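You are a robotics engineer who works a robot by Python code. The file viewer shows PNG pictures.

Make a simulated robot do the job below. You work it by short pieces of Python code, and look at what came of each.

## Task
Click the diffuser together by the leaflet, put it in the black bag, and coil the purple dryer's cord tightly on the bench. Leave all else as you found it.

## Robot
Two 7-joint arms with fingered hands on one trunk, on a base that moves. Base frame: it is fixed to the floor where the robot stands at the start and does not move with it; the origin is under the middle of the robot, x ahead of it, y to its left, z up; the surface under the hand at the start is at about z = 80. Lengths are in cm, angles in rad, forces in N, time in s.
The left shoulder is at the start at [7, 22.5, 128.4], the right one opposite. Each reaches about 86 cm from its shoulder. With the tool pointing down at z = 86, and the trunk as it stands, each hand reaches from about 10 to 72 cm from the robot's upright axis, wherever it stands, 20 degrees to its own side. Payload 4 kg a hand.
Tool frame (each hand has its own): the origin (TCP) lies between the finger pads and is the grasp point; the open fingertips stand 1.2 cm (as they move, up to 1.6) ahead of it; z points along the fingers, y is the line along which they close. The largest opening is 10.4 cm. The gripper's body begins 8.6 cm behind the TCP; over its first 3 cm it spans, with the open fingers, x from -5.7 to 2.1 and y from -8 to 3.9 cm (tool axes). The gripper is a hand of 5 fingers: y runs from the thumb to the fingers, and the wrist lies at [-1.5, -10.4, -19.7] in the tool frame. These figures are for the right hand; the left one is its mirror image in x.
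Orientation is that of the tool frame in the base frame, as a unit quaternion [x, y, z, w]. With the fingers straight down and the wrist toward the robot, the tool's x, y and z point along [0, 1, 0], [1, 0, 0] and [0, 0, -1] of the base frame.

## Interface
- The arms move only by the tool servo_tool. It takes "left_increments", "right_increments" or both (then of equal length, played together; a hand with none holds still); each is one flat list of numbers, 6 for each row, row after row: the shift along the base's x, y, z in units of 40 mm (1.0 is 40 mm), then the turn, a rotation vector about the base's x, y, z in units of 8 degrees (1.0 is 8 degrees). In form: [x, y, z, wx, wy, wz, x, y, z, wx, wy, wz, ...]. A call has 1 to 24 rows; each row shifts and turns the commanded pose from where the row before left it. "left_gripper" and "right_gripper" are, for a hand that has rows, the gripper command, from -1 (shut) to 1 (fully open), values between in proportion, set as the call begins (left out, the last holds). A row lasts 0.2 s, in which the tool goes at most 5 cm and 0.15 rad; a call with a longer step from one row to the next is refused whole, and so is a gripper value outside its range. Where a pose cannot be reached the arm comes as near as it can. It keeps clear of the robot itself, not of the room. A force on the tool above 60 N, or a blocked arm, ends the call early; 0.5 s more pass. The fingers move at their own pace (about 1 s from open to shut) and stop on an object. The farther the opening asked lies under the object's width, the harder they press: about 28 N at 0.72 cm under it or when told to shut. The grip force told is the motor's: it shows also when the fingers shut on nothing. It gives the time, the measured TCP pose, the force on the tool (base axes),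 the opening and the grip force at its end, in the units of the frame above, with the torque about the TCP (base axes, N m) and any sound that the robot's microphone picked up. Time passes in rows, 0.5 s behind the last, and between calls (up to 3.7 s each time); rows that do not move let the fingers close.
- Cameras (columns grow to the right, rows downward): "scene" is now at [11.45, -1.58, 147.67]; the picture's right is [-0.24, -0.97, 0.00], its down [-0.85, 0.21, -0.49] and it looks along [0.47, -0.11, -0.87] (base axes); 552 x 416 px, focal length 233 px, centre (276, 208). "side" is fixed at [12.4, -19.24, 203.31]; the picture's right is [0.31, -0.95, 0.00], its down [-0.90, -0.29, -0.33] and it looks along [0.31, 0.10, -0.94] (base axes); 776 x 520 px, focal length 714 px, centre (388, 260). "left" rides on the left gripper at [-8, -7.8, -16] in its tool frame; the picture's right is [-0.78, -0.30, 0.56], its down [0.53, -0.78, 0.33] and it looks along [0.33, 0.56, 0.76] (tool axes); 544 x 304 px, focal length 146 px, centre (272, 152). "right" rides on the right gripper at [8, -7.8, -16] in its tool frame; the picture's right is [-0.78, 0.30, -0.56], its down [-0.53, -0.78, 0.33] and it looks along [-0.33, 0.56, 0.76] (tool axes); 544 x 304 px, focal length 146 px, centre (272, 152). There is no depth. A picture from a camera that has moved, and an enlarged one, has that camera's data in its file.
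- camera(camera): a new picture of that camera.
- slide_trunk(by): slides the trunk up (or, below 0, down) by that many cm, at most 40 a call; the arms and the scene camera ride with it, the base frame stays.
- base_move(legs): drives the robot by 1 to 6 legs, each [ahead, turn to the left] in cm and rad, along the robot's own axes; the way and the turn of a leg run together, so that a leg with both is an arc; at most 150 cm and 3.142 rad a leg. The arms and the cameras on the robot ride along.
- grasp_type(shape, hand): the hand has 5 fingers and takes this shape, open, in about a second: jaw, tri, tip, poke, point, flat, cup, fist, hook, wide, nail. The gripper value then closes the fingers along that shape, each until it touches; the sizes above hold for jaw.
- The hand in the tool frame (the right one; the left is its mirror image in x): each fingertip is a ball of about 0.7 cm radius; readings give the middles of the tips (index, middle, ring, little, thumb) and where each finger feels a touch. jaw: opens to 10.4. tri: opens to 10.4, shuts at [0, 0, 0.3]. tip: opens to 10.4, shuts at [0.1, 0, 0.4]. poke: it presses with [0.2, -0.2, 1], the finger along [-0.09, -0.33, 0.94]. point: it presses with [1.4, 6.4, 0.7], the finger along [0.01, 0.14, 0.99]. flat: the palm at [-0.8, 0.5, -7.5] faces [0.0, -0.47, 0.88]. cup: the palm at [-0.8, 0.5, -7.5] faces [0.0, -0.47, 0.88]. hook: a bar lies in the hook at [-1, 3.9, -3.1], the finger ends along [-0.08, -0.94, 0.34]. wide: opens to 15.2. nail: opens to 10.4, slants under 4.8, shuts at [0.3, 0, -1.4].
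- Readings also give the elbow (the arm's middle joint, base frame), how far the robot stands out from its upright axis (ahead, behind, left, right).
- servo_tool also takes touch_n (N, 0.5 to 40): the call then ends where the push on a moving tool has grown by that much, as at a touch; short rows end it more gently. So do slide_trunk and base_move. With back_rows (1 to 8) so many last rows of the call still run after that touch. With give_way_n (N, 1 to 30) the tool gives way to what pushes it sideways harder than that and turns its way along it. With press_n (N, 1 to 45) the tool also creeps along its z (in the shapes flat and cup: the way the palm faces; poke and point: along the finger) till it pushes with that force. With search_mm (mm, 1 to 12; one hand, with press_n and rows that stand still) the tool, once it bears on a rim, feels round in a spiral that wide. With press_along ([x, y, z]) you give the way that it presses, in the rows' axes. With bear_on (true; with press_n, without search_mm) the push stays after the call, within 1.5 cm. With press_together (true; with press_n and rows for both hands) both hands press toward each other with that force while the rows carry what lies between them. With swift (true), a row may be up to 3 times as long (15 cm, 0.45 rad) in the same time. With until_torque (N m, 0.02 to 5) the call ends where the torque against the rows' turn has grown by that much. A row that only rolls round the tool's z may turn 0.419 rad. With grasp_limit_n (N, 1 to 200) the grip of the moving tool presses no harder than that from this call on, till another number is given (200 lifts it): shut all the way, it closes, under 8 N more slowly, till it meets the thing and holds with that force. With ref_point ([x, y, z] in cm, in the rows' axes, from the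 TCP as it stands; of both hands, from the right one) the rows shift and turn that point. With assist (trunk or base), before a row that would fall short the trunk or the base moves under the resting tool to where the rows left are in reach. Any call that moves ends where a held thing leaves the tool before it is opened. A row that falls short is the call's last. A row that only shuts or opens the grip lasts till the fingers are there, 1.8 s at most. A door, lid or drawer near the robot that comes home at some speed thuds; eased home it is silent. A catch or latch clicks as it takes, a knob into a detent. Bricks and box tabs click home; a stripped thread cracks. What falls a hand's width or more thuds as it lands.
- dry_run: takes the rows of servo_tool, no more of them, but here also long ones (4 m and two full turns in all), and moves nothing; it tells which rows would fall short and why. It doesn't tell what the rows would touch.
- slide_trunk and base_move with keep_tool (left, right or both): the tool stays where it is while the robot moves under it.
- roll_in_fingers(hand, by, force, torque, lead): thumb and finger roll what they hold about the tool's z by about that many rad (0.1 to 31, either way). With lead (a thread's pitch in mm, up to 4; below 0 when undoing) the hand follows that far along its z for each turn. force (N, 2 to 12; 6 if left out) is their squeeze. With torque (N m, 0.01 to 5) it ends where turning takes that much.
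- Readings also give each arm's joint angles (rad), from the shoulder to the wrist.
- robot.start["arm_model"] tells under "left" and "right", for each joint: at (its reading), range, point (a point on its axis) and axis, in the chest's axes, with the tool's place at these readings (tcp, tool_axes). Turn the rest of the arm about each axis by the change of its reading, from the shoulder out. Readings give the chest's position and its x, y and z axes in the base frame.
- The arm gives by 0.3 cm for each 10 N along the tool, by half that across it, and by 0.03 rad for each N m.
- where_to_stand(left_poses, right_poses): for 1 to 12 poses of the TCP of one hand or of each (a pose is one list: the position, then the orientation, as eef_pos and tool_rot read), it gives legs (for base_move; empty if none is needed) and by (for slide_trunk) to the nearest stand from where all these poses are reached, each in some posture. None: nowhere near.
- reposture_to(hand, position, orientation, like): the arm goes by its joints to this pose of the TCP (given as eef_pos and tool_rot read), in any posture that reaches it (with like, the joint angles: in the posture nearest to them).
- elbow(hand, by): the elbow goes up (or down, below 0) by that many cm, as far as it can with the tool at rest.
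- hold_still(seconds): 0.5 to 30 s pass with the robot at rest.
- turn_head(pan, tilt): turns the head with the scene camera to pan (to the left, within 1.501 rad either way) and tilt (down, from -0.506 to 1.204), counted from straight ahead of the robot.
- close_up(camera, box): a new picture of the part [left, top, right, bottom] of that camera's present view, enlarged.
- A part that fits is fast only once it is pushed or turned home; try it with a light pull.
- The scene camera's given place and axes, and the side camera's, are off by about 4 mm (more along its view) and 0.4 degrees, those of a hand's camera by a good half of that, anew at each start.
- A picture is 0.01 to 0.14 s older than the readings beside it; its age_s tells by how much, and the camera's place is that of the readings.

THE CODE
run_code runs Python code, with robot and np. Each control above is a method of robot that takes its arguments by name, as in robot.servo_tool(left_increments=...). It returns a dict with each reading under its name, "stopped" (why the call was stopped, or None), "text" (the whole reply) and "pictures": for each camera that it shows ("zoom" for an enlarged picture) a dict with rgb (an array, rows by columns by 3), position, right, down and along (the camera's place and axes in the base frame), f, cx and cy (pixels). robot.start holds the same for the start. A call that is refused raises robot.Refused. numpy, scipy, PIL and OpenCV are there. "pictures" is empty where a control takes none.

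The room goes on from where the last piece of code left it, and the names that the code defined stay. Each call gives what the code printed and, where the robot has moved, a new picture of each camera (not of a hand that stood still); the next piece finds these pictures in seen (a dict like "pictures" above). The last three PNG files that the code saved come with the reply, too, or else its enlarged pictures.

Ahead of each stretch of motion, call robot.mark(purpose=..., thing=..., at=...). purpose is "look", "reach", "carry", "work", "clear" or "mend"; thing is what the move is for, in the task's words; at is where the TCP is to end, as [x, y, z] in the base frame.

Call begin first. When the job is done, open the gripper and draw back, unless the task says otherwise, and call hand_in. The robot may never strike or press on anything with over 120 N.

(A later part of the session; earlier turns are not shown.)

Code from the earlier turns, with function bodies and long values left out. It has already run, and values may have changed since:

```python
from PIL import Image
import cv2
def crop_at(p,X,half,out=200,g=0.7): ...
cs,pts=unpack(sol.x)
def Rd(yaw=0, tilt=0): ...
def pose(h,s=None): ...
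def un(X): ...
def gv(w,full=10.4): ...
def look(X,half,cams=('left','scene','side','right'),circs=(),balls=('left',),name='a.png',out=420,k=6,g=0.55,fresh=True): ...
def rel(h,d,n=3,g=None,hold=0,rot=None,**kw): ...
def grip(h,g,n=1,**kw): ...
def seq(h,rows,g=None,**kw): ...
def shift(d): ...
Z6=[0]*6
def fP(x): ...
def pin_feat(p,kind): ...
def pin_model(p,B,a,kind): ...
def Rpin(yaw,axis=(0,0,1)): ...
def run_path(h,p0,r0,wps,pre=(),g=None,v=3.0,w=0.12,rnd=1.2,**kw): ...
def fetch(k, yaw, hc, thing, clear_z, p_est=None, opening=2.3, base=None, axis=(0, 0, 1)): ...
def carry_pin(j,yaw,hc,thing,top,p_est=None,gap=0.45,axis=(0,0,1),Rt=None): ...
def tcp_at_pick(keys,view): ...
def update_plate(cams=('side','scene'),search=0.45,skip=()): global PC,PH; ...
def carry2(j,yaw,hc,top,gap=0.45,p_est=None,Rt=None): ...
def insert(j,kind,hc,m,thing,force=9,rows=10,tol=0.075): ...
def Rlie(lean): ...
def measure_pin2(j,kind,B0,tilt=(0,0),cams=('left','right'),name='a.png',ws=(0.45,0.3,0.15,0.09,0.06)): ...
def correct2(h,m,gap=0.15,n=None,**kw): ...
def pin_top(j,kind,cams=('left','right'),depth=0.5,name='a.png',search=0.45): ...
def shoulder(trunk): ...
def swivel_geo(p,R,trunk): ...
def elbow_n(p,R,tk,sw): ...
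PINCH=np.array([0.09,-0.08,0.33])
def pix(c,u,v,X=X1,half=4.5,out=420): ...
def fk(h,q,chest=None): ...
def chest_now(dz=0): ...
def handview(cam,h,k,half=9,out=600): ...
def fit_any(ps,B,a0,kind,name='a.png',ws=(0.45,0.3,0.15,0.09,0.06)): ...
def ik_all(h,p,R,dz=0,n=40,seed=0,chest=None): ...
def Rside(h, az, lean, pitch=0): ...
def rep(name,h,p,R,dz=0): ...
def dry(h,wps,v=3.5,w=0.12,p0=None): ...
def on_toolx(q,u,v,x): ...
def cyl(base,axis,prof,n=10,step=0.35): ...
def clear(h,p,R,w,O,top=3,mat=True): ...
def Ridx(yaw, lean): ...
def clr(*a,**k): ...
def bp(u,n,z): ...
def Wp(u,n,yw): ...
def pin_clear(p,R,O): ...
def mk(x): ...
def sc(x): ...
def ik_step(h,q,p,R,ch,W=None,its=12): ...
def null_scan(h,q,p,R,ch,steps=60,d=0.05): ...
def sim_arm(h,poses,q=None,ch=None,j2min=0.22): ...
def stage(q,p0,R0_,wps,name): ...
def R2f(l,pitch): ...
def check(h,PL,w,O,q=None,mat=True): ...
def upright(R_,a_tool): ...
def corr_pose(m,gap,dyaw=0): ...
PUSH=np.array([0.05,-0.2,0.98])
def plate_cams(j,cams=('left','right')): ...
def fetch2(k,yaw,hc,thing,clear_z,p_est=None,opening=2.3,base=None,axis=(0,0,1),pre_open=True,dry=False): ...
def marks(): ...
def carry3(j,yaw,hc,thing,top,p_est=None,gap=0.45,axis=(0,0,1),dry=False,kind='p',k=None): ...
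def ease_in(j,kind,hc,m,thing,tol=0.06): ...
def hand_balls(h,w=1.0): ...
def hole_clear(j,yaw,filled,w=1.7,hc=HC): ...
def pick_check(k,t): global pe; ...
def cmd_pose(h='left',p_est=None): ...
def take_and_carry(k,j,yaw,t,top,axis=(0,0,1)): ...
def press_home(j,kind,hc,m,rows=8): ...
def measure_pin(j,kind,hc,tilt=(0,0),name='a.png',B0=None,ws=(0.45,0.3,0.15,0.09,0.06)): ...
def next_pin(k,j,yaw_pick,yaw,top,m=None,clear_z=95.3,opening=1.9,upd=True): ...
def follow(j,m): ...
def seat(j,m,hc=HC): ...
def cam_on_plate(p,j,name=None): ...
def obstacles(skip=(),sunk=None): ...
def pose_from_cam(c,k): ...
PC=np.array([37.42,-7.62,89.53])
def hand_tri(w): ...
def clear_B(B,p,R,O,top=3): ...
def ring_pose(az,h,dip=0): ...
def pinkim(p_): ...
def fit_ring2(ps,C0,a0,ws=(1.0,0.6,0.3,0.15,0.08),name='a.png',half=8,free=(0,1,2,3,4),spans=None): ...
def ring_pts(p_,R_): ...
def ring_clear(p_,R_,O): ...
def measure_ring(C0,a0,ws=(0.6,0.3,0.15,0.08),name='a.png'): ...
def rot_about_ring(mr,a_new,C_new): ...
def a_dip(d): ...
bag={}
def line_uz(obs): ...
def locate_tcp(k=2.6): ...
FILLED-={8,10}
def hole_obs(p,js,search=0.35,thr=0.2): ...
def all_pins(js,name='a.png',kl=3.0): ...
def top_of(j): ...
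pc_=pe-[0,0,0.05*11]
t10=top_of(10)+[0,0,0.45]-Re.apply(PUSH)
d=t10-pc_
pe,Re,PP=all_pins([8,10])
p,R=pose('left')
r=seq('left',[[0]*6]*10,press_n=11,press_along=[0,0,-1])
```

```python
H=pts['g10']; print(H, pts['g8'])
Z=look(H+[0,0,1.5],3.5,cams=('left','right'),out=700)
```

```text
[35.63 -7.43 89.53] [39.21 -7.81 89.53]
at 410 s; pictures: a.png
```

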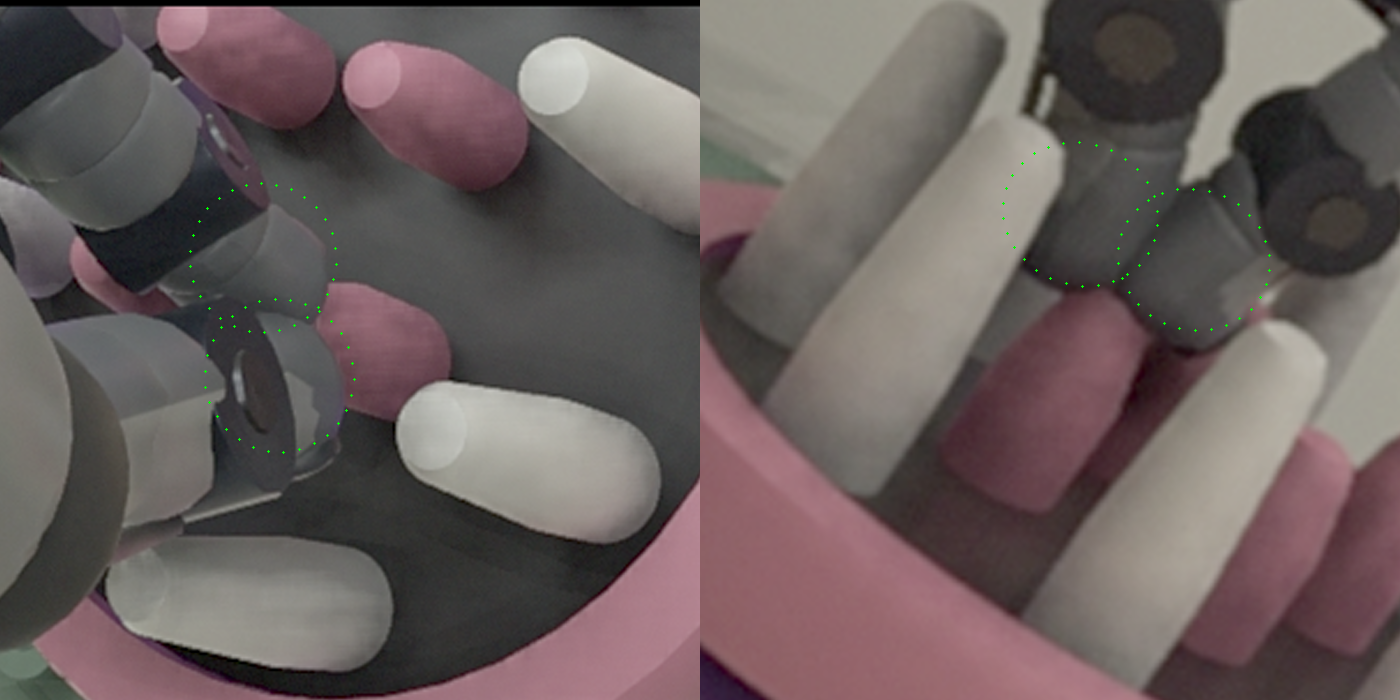

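```python
p,R=pose('left')
robot.mark(purpose='mend',thing='pink pin of the diffuser',at=list(p+[0,0,0.6]))
r=rel('left',[-0.3,0,1.0],n=2)
r=grip('left',gv(1.7),n=1)
T0={}
pe,Re,PP=all_pins([8,10,9,11])
print(pe, pose('left')[0])
```

```text
left t 410.4 pos [35.69 -7.51 93.16] rpy [-1.02  1.26 -4.63] F [0.5, 0.3, 0.6] M [0.03, -0.04, -0.02] w 0.0 grip 7.7 elbow(un) [  0.63  17.2  104.9 ]
   >> left joints allow a turn about the tool's z of: [4.887, -1.047] | stops so far: 1
left t 411.7 pos [35.73 -7.53 93.17] rpy [-1.02  1.26 -4.63] F [-0.6, -0.3, 0.4] M [0.01, 0.02, 0.04] w 1.6 grip 0.2 elbow(un) [  0.63  17.2  104.9 ]
   >> left_mean force: [-0.04, 0.15, -0.03] | right_mean force: [0.08, 0.09, 0.22] | left joints allow a turn about the tool's z of: [4.887, -1.047] | stops so far: 1
308 506 254 423
8 [ 0.01  0.02 -0.05] [2.36 1.47] [41, 42]
10 [ 0.01  0.01 -0.02] [ 0.21 -1.01] [41, 49]
9 [ 0.04  0.11 -0.06] [-0.53 -2.91] [33, 20]
11 [0.05 0.04 0.09] [-1.52 -1.37] [49, 25]
[35.64 -7.44 92.91] [35.73 -7.53 93.17]
at 412 s; pictures: scene, left, side, t.png, a.png
```

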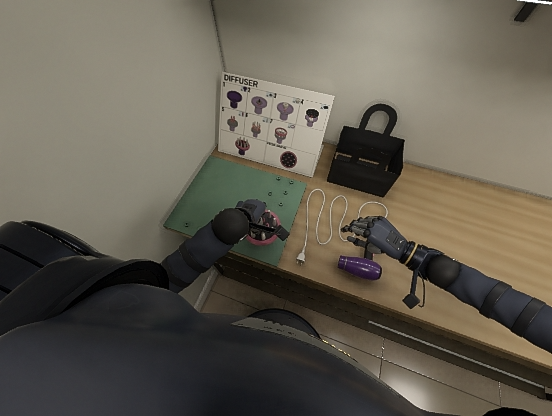

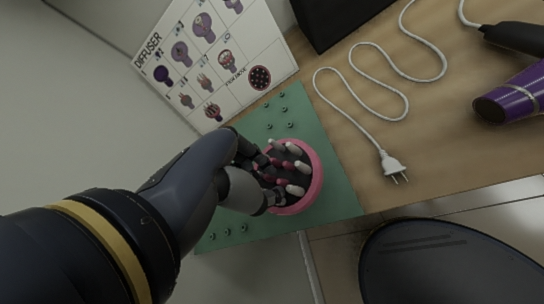

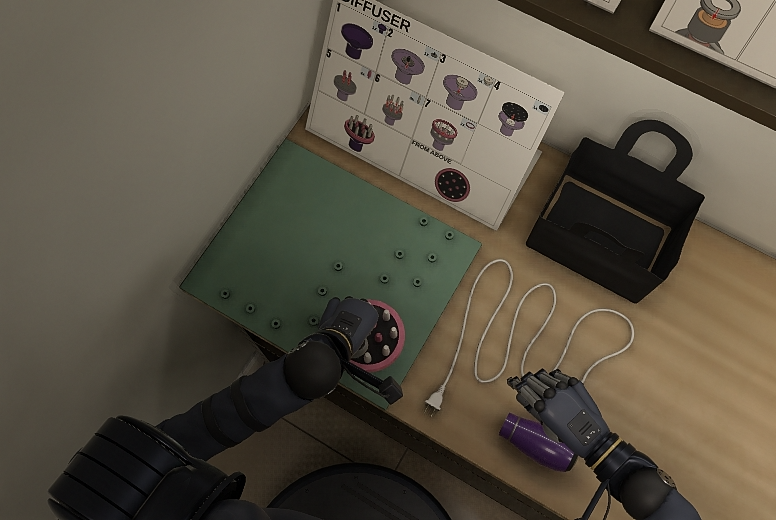

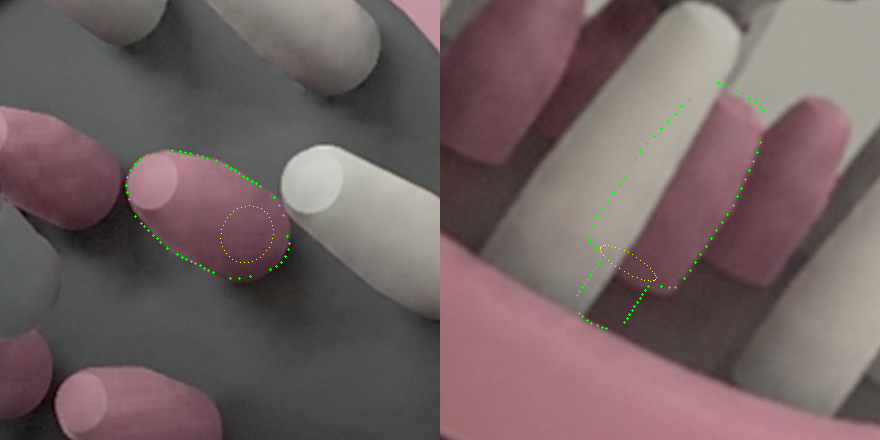

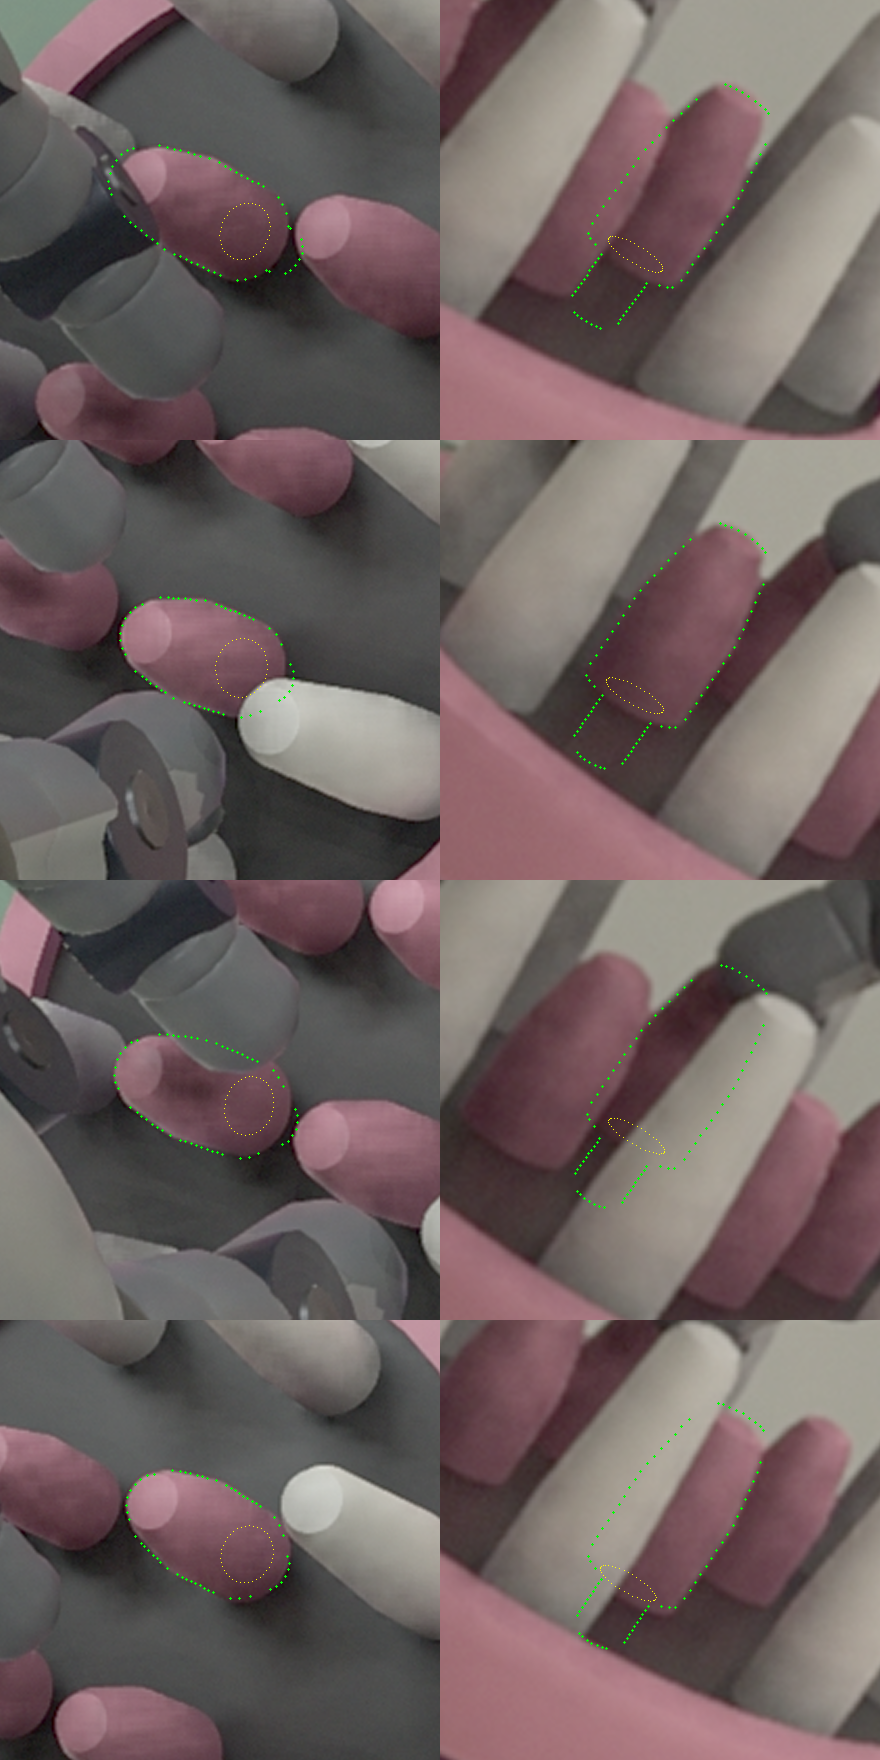

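```python
O=obstacles(skip=('ring','leaflet')); print({k:len(v) for k,v in O.items()})
p,R=pose('left')
for j in (10,8):
    H=pts['g%d'%j]
    for w in (1.2,1.6):
        for dx in (0,0.1):
            t=H+[dx,0,1.25]-R.apply(PINCH)
            print(j,w,dx,clr('left',t,R,w,O,top=3))
```

```text
{'hp1': 30, 'hp2': 30, 'hp3': 30, 'hp4': 30, 'hw1': 30, 'hw2': 30, 'hw3': 30, 'hw4': 30, 'hw5': 30, 'hw6': 30, 'hw7': 30, 'hw8': 30, 'bowl': 1160, 'g0': 110, 'g1': 110, 'g2': 110, 'g3': 110, 'g4': 110, 'g5': 110, 'g6': 110, 'g7': 110, 'g9': 70, 'g11': 70}
10 1.2 0 [('g4', 0.17, [-0.1, -2.2, -2.1]), ('bowl', 0.43, [-0.2, -1.6, 0.9]), ('g11', 0.43, [-0.2, 2.0, -0.8])]
10 1.2 0.1 [('g4', 0.17, [-0.1, -2.2, -2.1]), ('bowl', 0.39, [-0.2, -1.6, 0.9]), ('g3', 0.45, [-0.1, -2.2, -2.1])]
10 1.6 0 [('g4', 0.18, [-0.1, -2.4, -2.1]), ('g3', 0.43, [0.0, -2.1, -1.4]), ('g11', 0.44, [-0.1, 1.8, -0.2])]
10 1.6 0.1 [('g4', 0.19, [-0.1, -2.4, -2.1]), ('g3', 0.43, [0.0, -2.1, -1.4]), ('g11', 0.45, [-0.1, 1.8, -0.2])]
8 1.2 0 [('g0', -0.09, [0.9, 1.9, -2.8]), ('g7', 0.08, [-0.2, 2.0, -0.8]), ('bowl', 0.5, [0.0, 1.2, 0.4])]
8 1.2 0.1 [('g0', -0.1, [0.9, 1.9, -2.8]), ('g7', 0.1, [-0.2, 2.0, -0.8]), ('bowl', 0.52, [0.0, 1.2, 0.4])]
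8 1.6 0 [('g0', -0.09, [0.9, 1.9, -2.8]), ('g7', 0.1, [-0.2, 2.1, -0.8]), ('g11', 0.46, [0.0, -1.5, 0.3])]
8 1.6 0.1 [('g0', -0.1, [0.9, 1.9, -2.8]), ('g7', 0.13, [-0.2, 2.1, -0.8]), ('g11', 0.5, [0.0, -1.5, 0.3])]
at 412 s; pictures: none, as the robot has not moved
```

```python
p,R=pose('left'); H=pts['g10']
t=H+[0,0,1.27]-Re.apply(PINCH); d=t-pe; print(d)
robot.mark(purpose='mend',thing='pink pin of the diffuser',at=list(map(float,p+d)))
r=seq('left',[shift([d[0],d[1],d[2]*0.3]),shift([0,0,d[2]*0.4]),shift([0,0,d[2]*0.3])],touch_n=3)
if not r['stopped']:
    r=grip('left',-1,n=1,grasp_limit_n=5)
    print(r['left_fingertips'])
    pe,Re=locate_tcp()
    Z=look(H+[0,0,1.5],3.5,cams=('left','right'),out=600)
```

```text
[ 0.07 -0.09 -1.78]
left t 412.8 pos [35.73 -7.39 91.47] rpy [-1.02  1.26 -4.63] F [-0.5, -0.3, 0.7] M [0.0, 0.0, 0.0] w 1.6 grip 0.0 elbow(un) [  0.72  17.22 105.29]
   >> left joints allow a turn about the tool's z of: [4.887, -1.047] | stops so far: 1
left t 413.9 pos [35.78 -7.49 91.4 ] rpy [-1.11  1.33 -4.72] F [1.3, -0.6, 1.6] M [-0.03, -0.02, -0.02] w 0.33 grip 5.0 elbow(un) [  0.72  17.22 105.29]
   >> left_mean force: [0.27, -0.12, 0.31] | left_touch: [[-0.05, 0.57, 0.59], -, -, -, [0.01, -0.52, 0.38]] | right_mean force: [-0.04, -0.08, 0.02] | left joints allow a turn about the tool's z of: [4.887, -1.047] | stops so far: 1
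[[-0.09, 0.93, 0.51], [0.89, -0.29, -5.06], [2.56, -0.67, -5.97], [3.66, -0.84, -6.5], [0.02, -1.03, 0.22]]
tcp in plate frame [-1.68  0.12  1.59] [-0.97  1.36 -5.67] 272 435
at 414 s; pictures: scene, left, side, b.png, a.png
```

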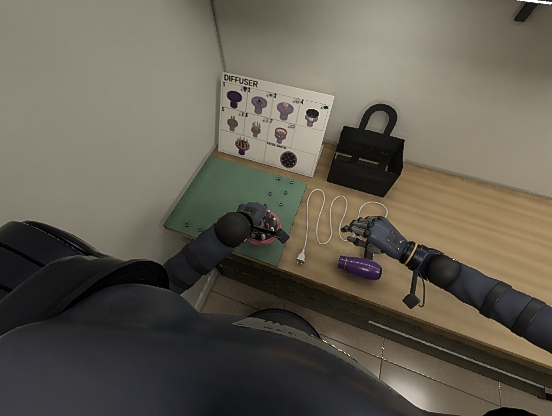

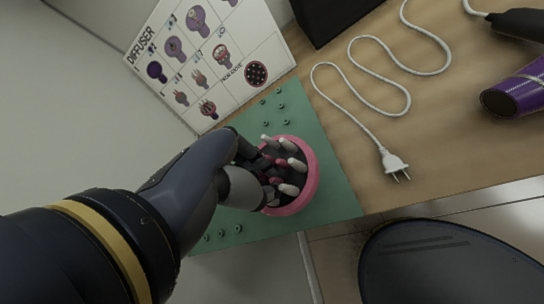

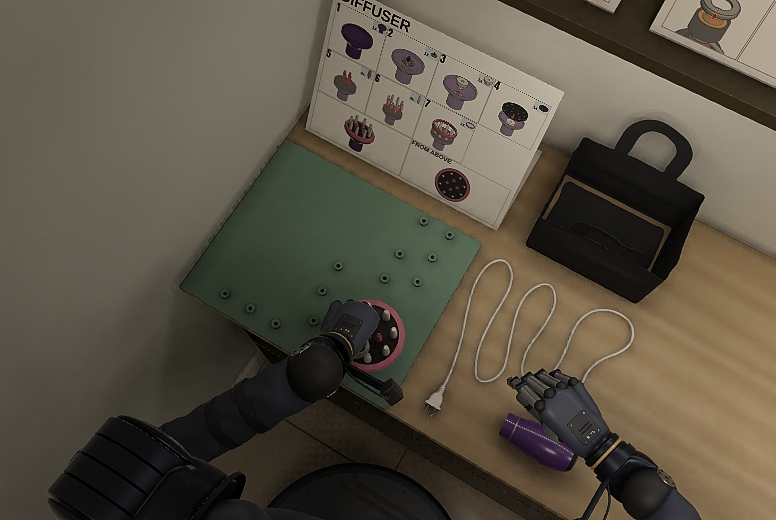

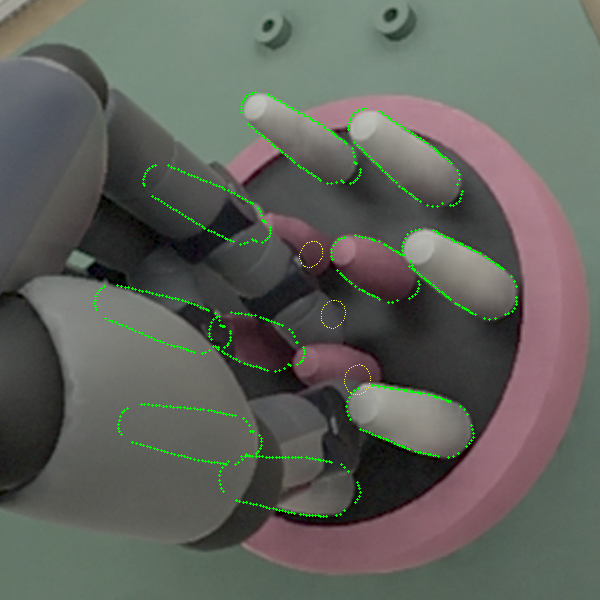

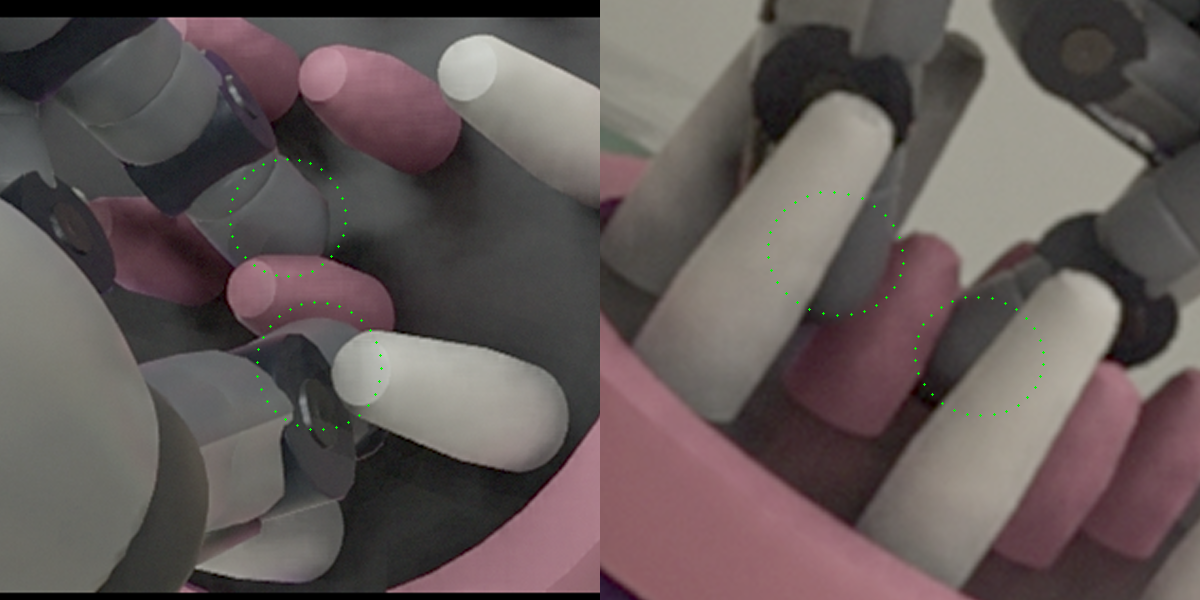

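```python
p,R=pose('left')
robot.mark(purpose='work',thing='pink pin of the diffuser (pull test)',at=list(map(float,p+[0,0,1.2])))
r=seq('left',[shift([0,0,0.2])]*3+[Z6]*2)
m=measure_pin(10,'p',1.25,B0=H+[0,0,0.45],ws=(0.35,0.25,0.15,0.09,0.06))
Z=look(PC+[0,0,-2],8,cams=('side','right'),out=600,name='b.png',k=3)
```

```text
left t 415.0 pos [35.89 -7.54 91.97] rpy [-1.11  1.33 -4.72] F [0.0, -1.1, -1.6] M [0.03, -0.02, 0.01] w 0.38 grip 4.8 elbow(un) [  0.88  16.88 104.94]
   >> left_mean force: [0.28, -0.25, -1.53] | left_touch: [[-0.19, 0.49, 0.63], -, -, -, [-0.04, -0.63, 0.41]] | right_mean force: [-0.2, -0.13, 0.28] | left joints allow a turn about the tool's z of: [4.887, -1.047] | stops so far: 1
cams [-0.  -1.3 -1.9] 295 444 [ 2.  -0.2 -0.8] 222 405 tcp [35.74 -7.53 91.32] 
 tip-hole [ 0.23  0.09 -0.96] tilt [-3.84 -1.19] inl [38, 11] | in tool [0.21 0.05 1.85] [-2.48 -3.86]
at 415 s; pictures: scene, left, side, a.png, b.png
```

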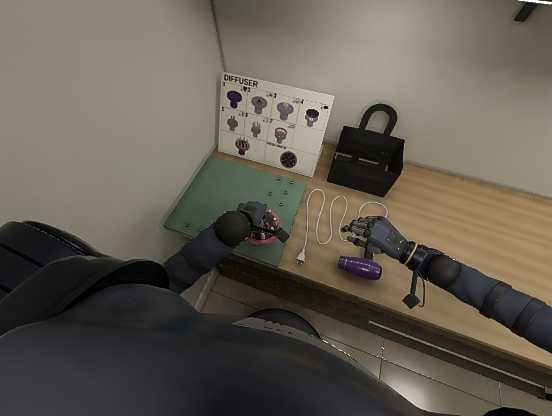

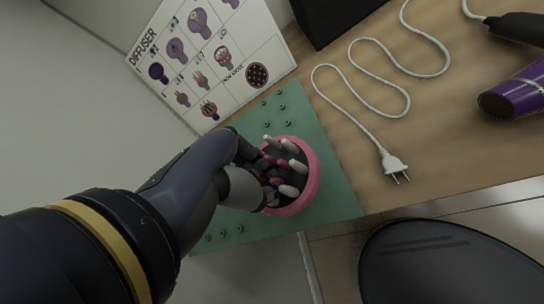

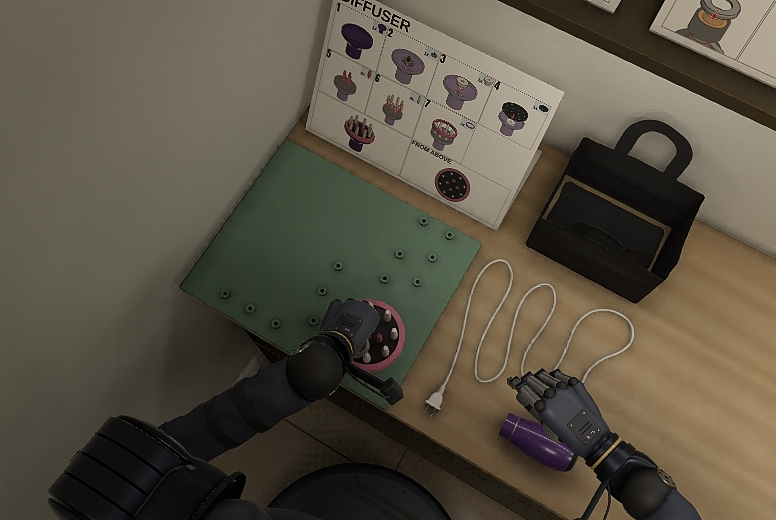

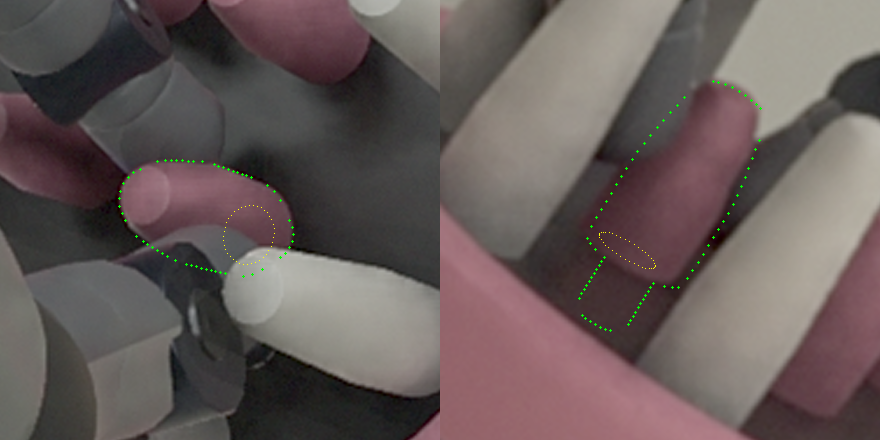

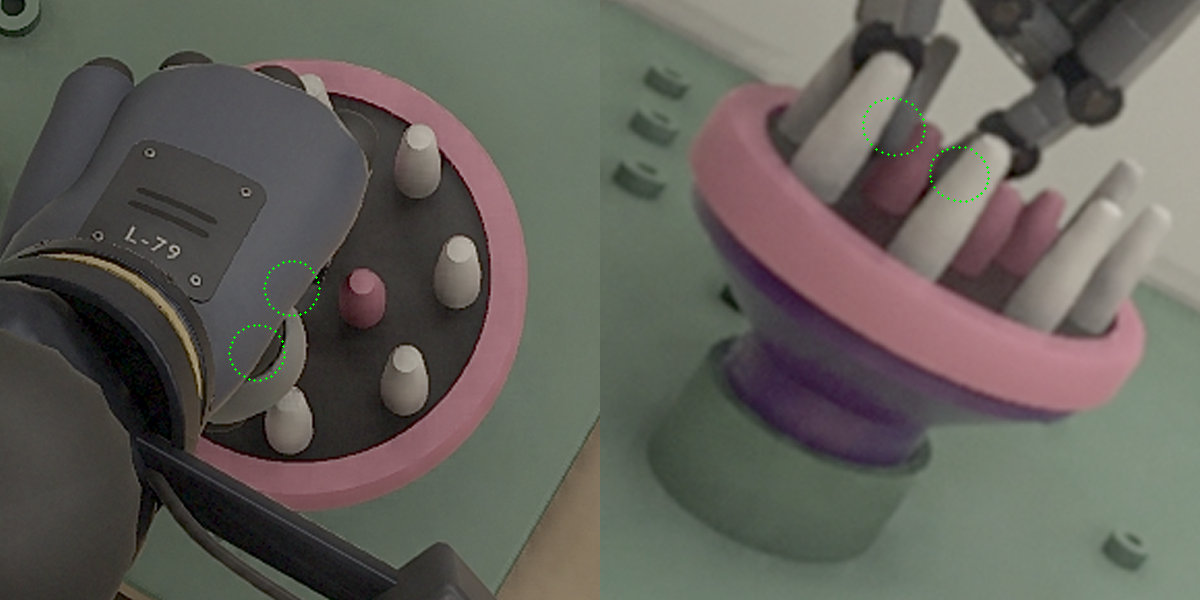

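```python
p,R=pose('left')
robot.mark(purpose='work',thing='pink pin of the diffuser (pull test)',at=list(map(float,p+[0,0,0.1])))
r=seq('left',[shift([-0.04,0,-0.25])]*2+[Z6]*2,g=-1,grasp_limit_n=2.5)
print(r['left_fingertips'])
m=measure_pin(10,'p',1.25,B0=H+[0,0,0.02],ws=(0.25,0.15,0.09,0.06))
```

```text
left t 416.3 pos [35.78 -7.39 91.54] rpy [-1.02  1.26 -4.63] F [-0.7, 0.6, 0.4] M [0.03, -0.01, 0.02] w 0.42 grip 2.4 elbow(un) [  0.52  17.32 105.09]
   >> left_mean force: [-0.29, 0.25, 0.27] | left_touch: [[-0.14, 0.47, 0.58], -, -, -, [-0.03, -0.57, 0.41]] | right_mean force: [-0.17, -0.16, 0.2] | left joints allow a turn about the tool's z of: [4.887, -1.047] | stops so far: 1
[[-0.14, 0.96, 0.43], [0.82, -0.4, -5.37], [2.57, -0.57, -6.11], [3.69, -0.75, -6.72], [0.05, -1.19, 0.31]]
cams [-0.3 -0.9 -1.2] 290 444 [ 1.6 -0.2  0. ] 221 407 tcp [35.78 -7.53 91.25] 
 tip-hole [ 0.22  0.08 -0.96] tilt [-3.59 -1.19] inl [40, 8] | in tool [0.19 0.03 1.78] [-2.31 -4.24]
at 416 s; pictures: scene, left, side, a.png
```

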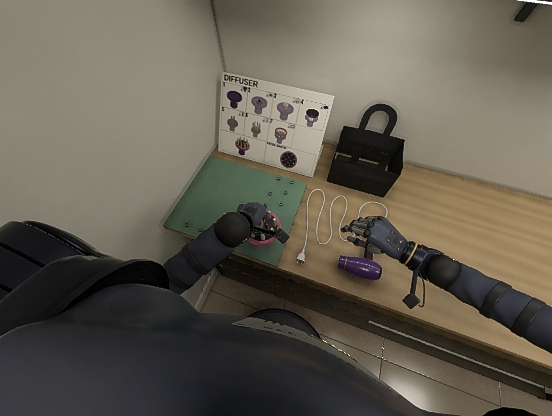

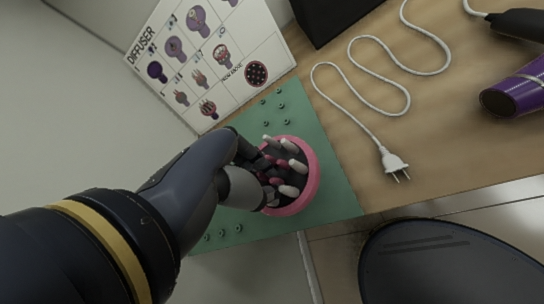

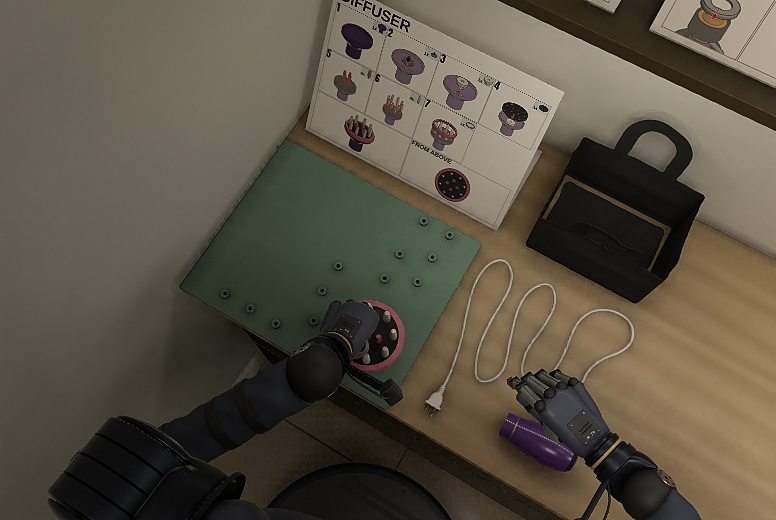

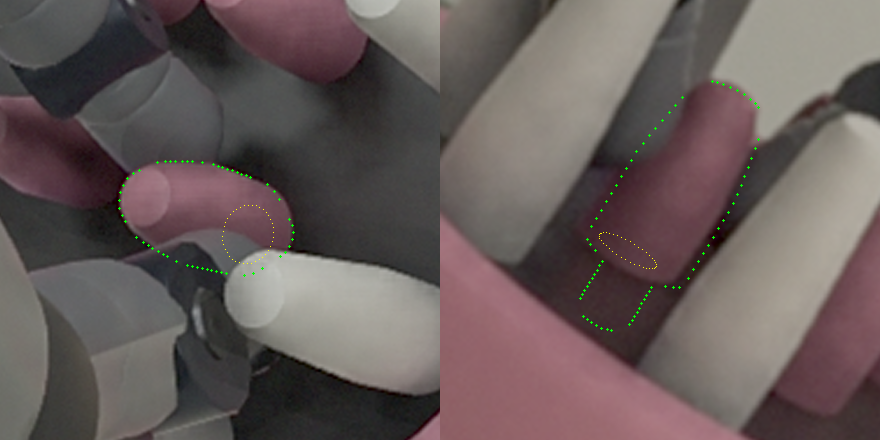

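```python
def ov(ps,B,a,kind='p',half=1.9,out=640,col=(0,255,0)):
    ims=[]
    for p in ps:
        q=crop_at(p,B+np.array(a)*1.1,half,out,0.5)
        for u,w_ in pin_model(q,B,np.array(a,float),kind)[1]: cv2.circle(q['rgb'],(int(u),int(w_)),1,col,-1)
        ims.append(q['rgb'])
    return np.hstack(ims)
Image.fromarray(ov([m['pl'],m['pr']],H,[0,0,1])).save('a.png')
```

```text
at 416 s; pictures: a.png
```

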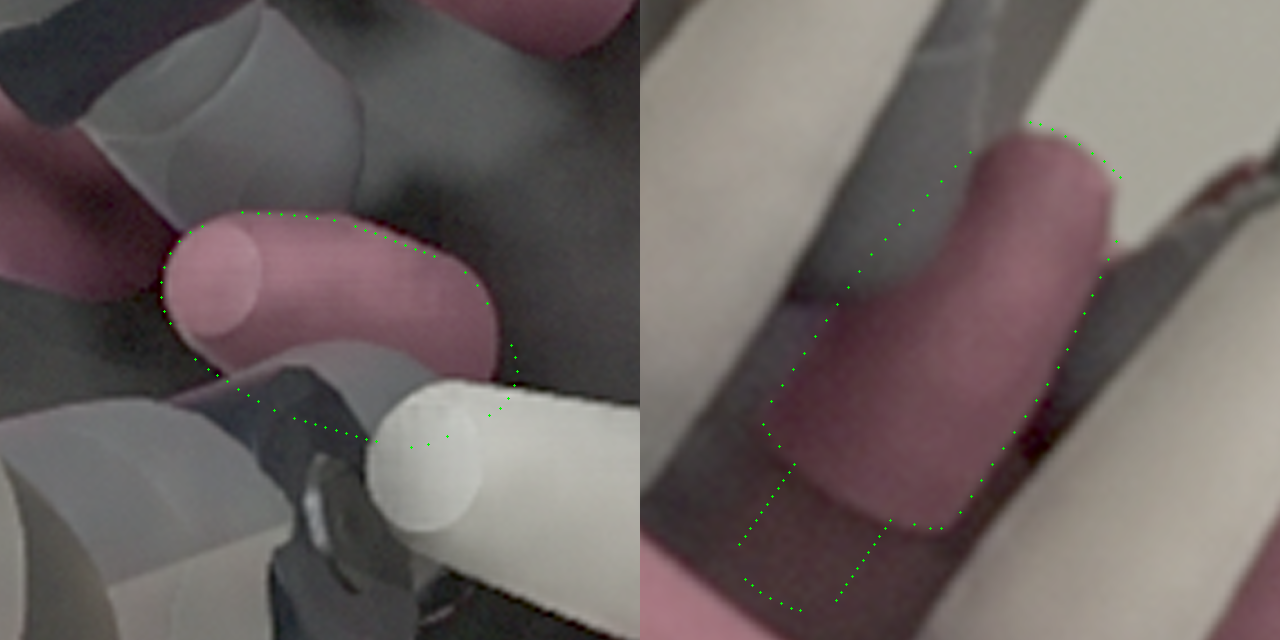

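```python
p,R=pose('left')
r=seq('left',[shift([0,0,0.15])]*4+[Z6]*3)
print(r['left_fingertips'])
m2=measure_pin(10,'p',1.25,B0=H+[0,0,0.02],ws=(0.25,0.15,0.09,0.06))
Image.fromarray(ov([m2['pl'],m2['pr']],H,[0,0,1])).save('a.png')
```

```text
left t 417.8 pos [35.74 -7.52 91.95] rpy [-1.19  1.25 -4.63] F [0.3, 0.3, -1.1] M [0.03, 0.02, -0.02] w 0.43 grip 1.8 elbow(un) [  0.54  17.08 104.8 ]
   >> left_mean force: [0.35, 0.04, -1.89] | left_touch: [[-0.16, 0.52, 0.65], -, -, -, [-0.02, -0.49, 0.41]] | right_mean force: [0.08, 0.22, 0.03] | left joints allow a turn about the tool's z of: [4.887, -1.047] | stops so far: 1
[[-0.04, 1.05, 0.54], [0.87, -0.38, -5.3], [2.47, -0.68, -6.03], [3.67, -0.79, -6.57], [0.05, -1.19, 0.31]]
cams [ 0.9 -0.9 -0.6] 293 436 [ 1.2  0.6 -0.2] 239 416 tcp [35.71 -7.52 91.35] 
 tip-hole [-0.09 -0.14 -0.92] tilt [2.32 2.71] inl [33, 42] | in tool [ 0.   -0.14  1.84] [1.95 2.03]
at 418 s; pictures: scene, left, side, a.png
```

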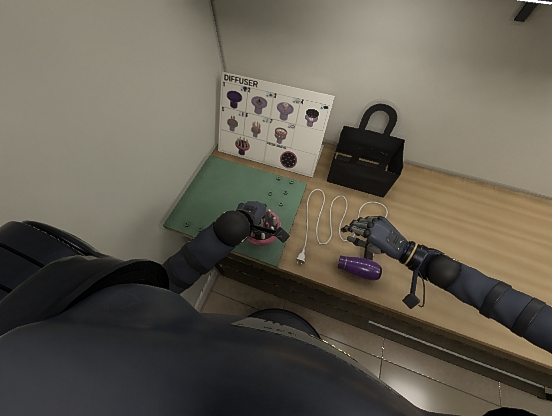

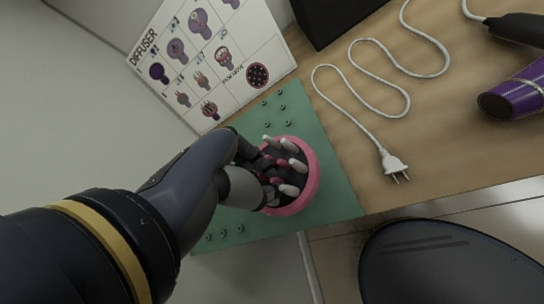

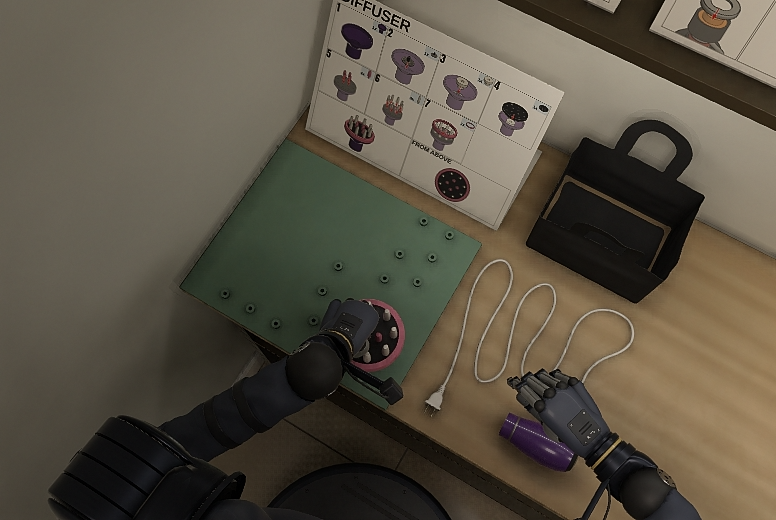

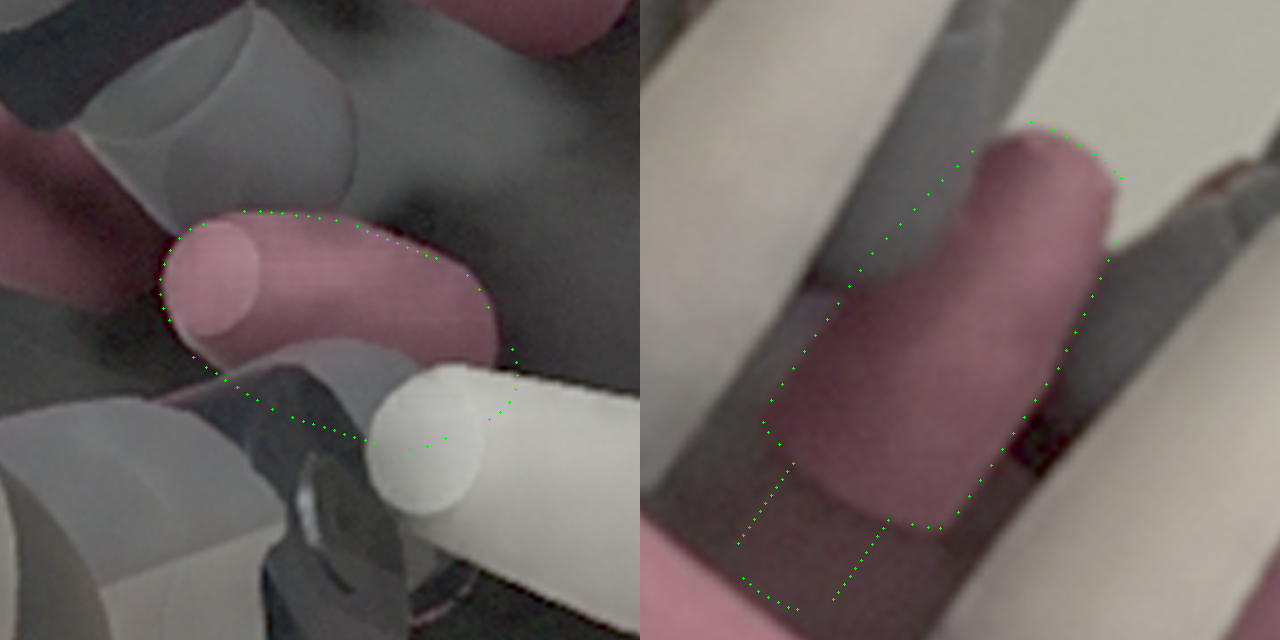

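```python
FILLED.add(10)
p,R=pose('left')
O=obstacles(skip=('ring','leaflet','g10'))
for w in (4.4,5.0,5.3):
    B=hand_balls('left',w); print(w,B[np.argsort(-B[:,2])[:5]])
    for yaw in (-10,-6,-2,2):
        for dy in (0,-0.15):
            Rr=Rd(yaw,0); t=PC+[0,0,1.32]-Rr.apply([0.05+dy,-0.06,0])
            print('  ',yaw,dy,clr('left',t,Rr,w,O,top=4))
```

```text
4.4 [[-0.15 -3.2   0.92  0.35]
 [ 0.    2.95  0.85  0.25]
 [ 0.    2.8   0.42  0.66]
 [ 0.   -2.88  0.33  0.68]
 [ 0.   -3.1  -0.51  0.74]]
   -10 0 [('g7', -0.26, [-0.4, 3.6, -2.3]), ('bowl', 0.17, [-0.2, -3.2, 0.9]), ('g3', 0.18, [-0.1, -3.4, -2.1]), ('g4', 0.4, [-0.1, -3.5, -2.8])]
   -10 -0.15 [('g7', -0.13, [-0.4, 3.6, -2.3]), ('g3', 0.04, [-0.1, -3.4, -2.1]), ('bowl', 0.1, [-0.2, -3.2, 0.9]), ('g4', 0.54, [-0.1, -3.5, -2.8])]
   -6 0 [('g7', -0.04, [-0.4, 3.6, -2.3]), ('bowl', 0.09, [-0.2, -3.2, 0.9]), ('g4', 0.17, [-0.1, -3.5, -2.8]), ('g3', 0.41, [-0.1, -3.4, -2.1])]
   -6 -0.15 [('g7', 0.11, [-0.4, 3.6, -2.3]), ('bowl', 0.15, [-0.2, -3.2, 0.9]), ('g3', 0.26, [-0.1, -3.4, -2.1]), ('g4', 0.31, [-0.1, -3.5, -2.8])]
   -2 0 [('g4', -0.04, [-0.1, -3.5, -2.8]), ('bowl', 0.08, [-0.2, -3.2, 0.9]), ('g7', 0.21, [-0.4, 3.6, -2.3]), ('g0', 0.46, [-0.2, 3.3, -0.8])]
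   -2 -0.15 [('bowl', 0.08, [-0.2, -3.2, 0.9]), ('g4', 0.09, [-0.1, -3.5, -2.8]), ('g0', 0.32, [-0.2, 3.3, -0.8]), ('g7', 0.35, [-0.4, 3.6, -2.3])]
   2 0 [('g4', -0.23, [-0.1, -3.5, -2.8]), ('bowl', 0.17, [-0.2, -3.2, 0.9]), ('g0', 0.24, [-0.2, 3.3, -0.8]), ('g7', 0.45, [-0.4, 3.6, -2.3])]
   2 -0.15 [('g4', -0.12, [-0.1, -3.5, -2.8]), ('bowl', 0.1, [-0.2, -3.2, 0.9]), ('g0', 0.11, [-0.2, 3.3, -0.8]), ('g1', 0.43, [2.6, 1.9, -3.5])]
5.0 [[-0.15 -3.5   0.92  0.35]
 [ 0.    3.25  0.85  0.25]
 [ 0.    3.1   0.42  0.66]
 [ 0.   -3.18  0.33  0.68]
 [ 0.   -3.38 -0.51  0.74]]
   -10 0 [('g7', -0.29, [-0.4, 3.8, -2.3]), ('g3', 0.14, [-0.1, -3.7, -2.1]), ('bowl', 0.26, [0.0, 3.1, 0.4]), ('g4', 0.39, [-0.1, -3.7, -2.8])]
   -10 -0.15 [('g7', -0.16, [-0.4, 3.8, -2.3]), ('g3', -0.01, [-0.1, -3.7, -2.1]), ('bowl', 0.27, [-0.2, -3.5, 0.9]), ('g4', 0.54, [-0.1, -3.7, -2.8])]
   -6 0 [('g7', -0.06, [-0.4, 3.8, -2.3]), ('g4', 0.15, [-0.1, -3.7, -2.8]), ('bowl', 0.27, [-0.2, -3.5, 0.9]), ('g3', 0.38, [0.0, -3.6, -1.4])]
   -6 -0.15 [('g7', 0.08, [-0.4, 3.8, -2.3]), ('g3', 0.23, [0.0, -3.6, -1.4]), ('bowl', 0.28, [0.0, 3.1, 0.4]), ('g4', 0.29, [-0.1, -3.7, -2.8])]
   -2 0 [('g4', -0.1, [-0.1, -3.7, -2.1]), ('g7', 0.19, [-0.4, 3.8, -2.3]), ('bowl', 0.25, [-0.2, -3.5, 0.9]), ('g0', 0.32, [0.0, 3.1, 0.4])]
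   -2 -0.15 [('g4', 0.05, [-0.1, -3.7, -2.8]), ('g0', 0.21, [0.0, 3.1, 0.4]), ('bowl', 0.25, [-0.2, -3.5, 0.9]), ('g7', 0.34, [-0.4, 3.8, -2.3])]
   2 0 [('g4', -0.33, [-0.1, -3.7, -2.1]), ('g0', 0.15, [-0.2, 3.6, -0.8]), ('bowl', 0.26, [0.0, 3.1, 0.4]), ('g7', 0.46, [-0.4, 3.8, -2.3])]
   2 -0.15 [('g4', -0.19, [-0.1, -3.7, -2.1]), ('g0', 0.01, [-0.2, 3.6, -0.8]), ('bowl', 0.27, [-0.2, -3.5, 0.9]), ('g1', 0.43, [2.6, 1.9, -3.5])]
5.3 [[-0.15 -3.65  0.92  0.35]
 [ 0.    3.4   0.85  0.25]
 [ 0.    3.25  0.42  0.66]
 [ 0.   -3.33  0.33  0.68]
 [ 0.   -3.51 -0.51  0.74]]
   -10 0 [('g7', -0.31, [-0.4, 3.8, -2.3]), ('g3', 0.11, [-0.1, -3.8, -2.1]), ('bowl', 0.24, [-0.2, -3.6, 0.9]), ('g4', 0.4, [-0.1, -3.8, -2.8])]
   -10 -0.15 [('g7', -0.17, [-0.4, 3.8, -2.3]), ('g3', -0.03, [-0.1, -3.8, -2.1]), ('bowl', 0.22, [-0.2, -3.6, 0.9]), ('g0', 0.53, [0.0, 3.2, 0.4])]
   -6 0 [('g7', -0.06, [-0.4, 3.8, -2.3]), ('g4', 0.15, [-0.1, -3.8, -2.1]), ('bowl', 0.25, [-0.2, -3.6, 0.9]), ('g3', 0.37, [-0.1, -3.8, -2.1])]
   -6 -0.15 [('g7', 0.08, [-0.4, 3.8, -2.3]), ('g3', 0.22, [-0.1, -3.8, -2.1]), ('bowl', 0.27, [-0.2, -3.6, 0.9]), ('g4', 0.29, [-0.1, -3.8, -2.8])]
   -2 0 [('g4', -0.11, [-0.1, -3.8, -2.1]), ('g7', 0.2, [-0.4, 3.8, -2.3]), ('bowl', 0.22, [-0.2, -3.6, 0.9]), ('g0', 0.24, [0.0, 3.2, 0.4])]
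   -2 -0.15 [('g4', 0.04, [-0.1, -3.8, -2.1]), ('g0', 0.12, [0.0, 3.2, 0.4]), ('bowl', 0.23, [-0.2, -3.6, 0.9]), ('g7', 0.35, [-0.4, 3.8, -2.3])]
   2 0 [('g4', -0.37, [-0.1, -3.8, -2.1]), ('g0', 0.05, [0.0, 3.2, 0.4]), ('bowl', 0.27, [-0.2, -3.6, 0.9]), ('g7', 0.47, [-0.4, 3.8, -2.3])]
   2 -0.15 [('g4', -0.22, [-0.1, -3.8, -2.1]), ('g0', -0.05, [0.0, 3.2, 0.4]), ('bowl', 0.25, [-0.2, -3.6, 0.9]), ('g1', 0.43, [2.6, 1.9, -3.5])]
at 418 s; pictures: none, as the robot has not moved
```

```python
print({k:(np.round(un(v),1) if np.ndim(v)==1 else v) for k,v in bag.items()})
Z=look(bp(77,-25,90),22,cams=('side','scene'),out=800,k=2.2,g=0.45,balls=())
```

```text
{'rimBL': array([ 86.5, -13.9,  93.8]), 'rimBR': array([ 86.5, -36.1,  93.9]), 'rimFL': array([ 69. , -14. ,  94.3]), 'rimFR': array([ 69.6, -36.3,  93.9]), 'hLb': array([ 69.7, -19.3,  93.9]), 'hRb': array([ 69.8, -31.1,  93.7]), 'hRtop': array([ 68. , -30.2, 101.7]), 'hTop': array([ 67.6, -23.3, 103.6]), 'hLtop': array([ 67.9, -19.8, 101.1]), 'botFL': array([ 69.5, -14.1,  80. ]), 'botFR': array([ 69.6, -36.1,  80. ]), 'bTop': array([ 87.8, -23.2, 105. ]), 'inL': array([ 69.7, -21.8,  93.9]), 'inR': array([ 69.7, -28.3,  93.9]), 'floorBL': array([ 86. , -14.1,  80.1]), 'rimRm': array([ 72.7, -36.6,  94.6]), 'leafTR': array([ 83.8,  -8. , 106.8]), 'leafBR': array([69.3, -9.4, 81.3]), 'leafBack': array([90.5, -8.4, 76.6])}
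at 418 s; pictures: a.png
```

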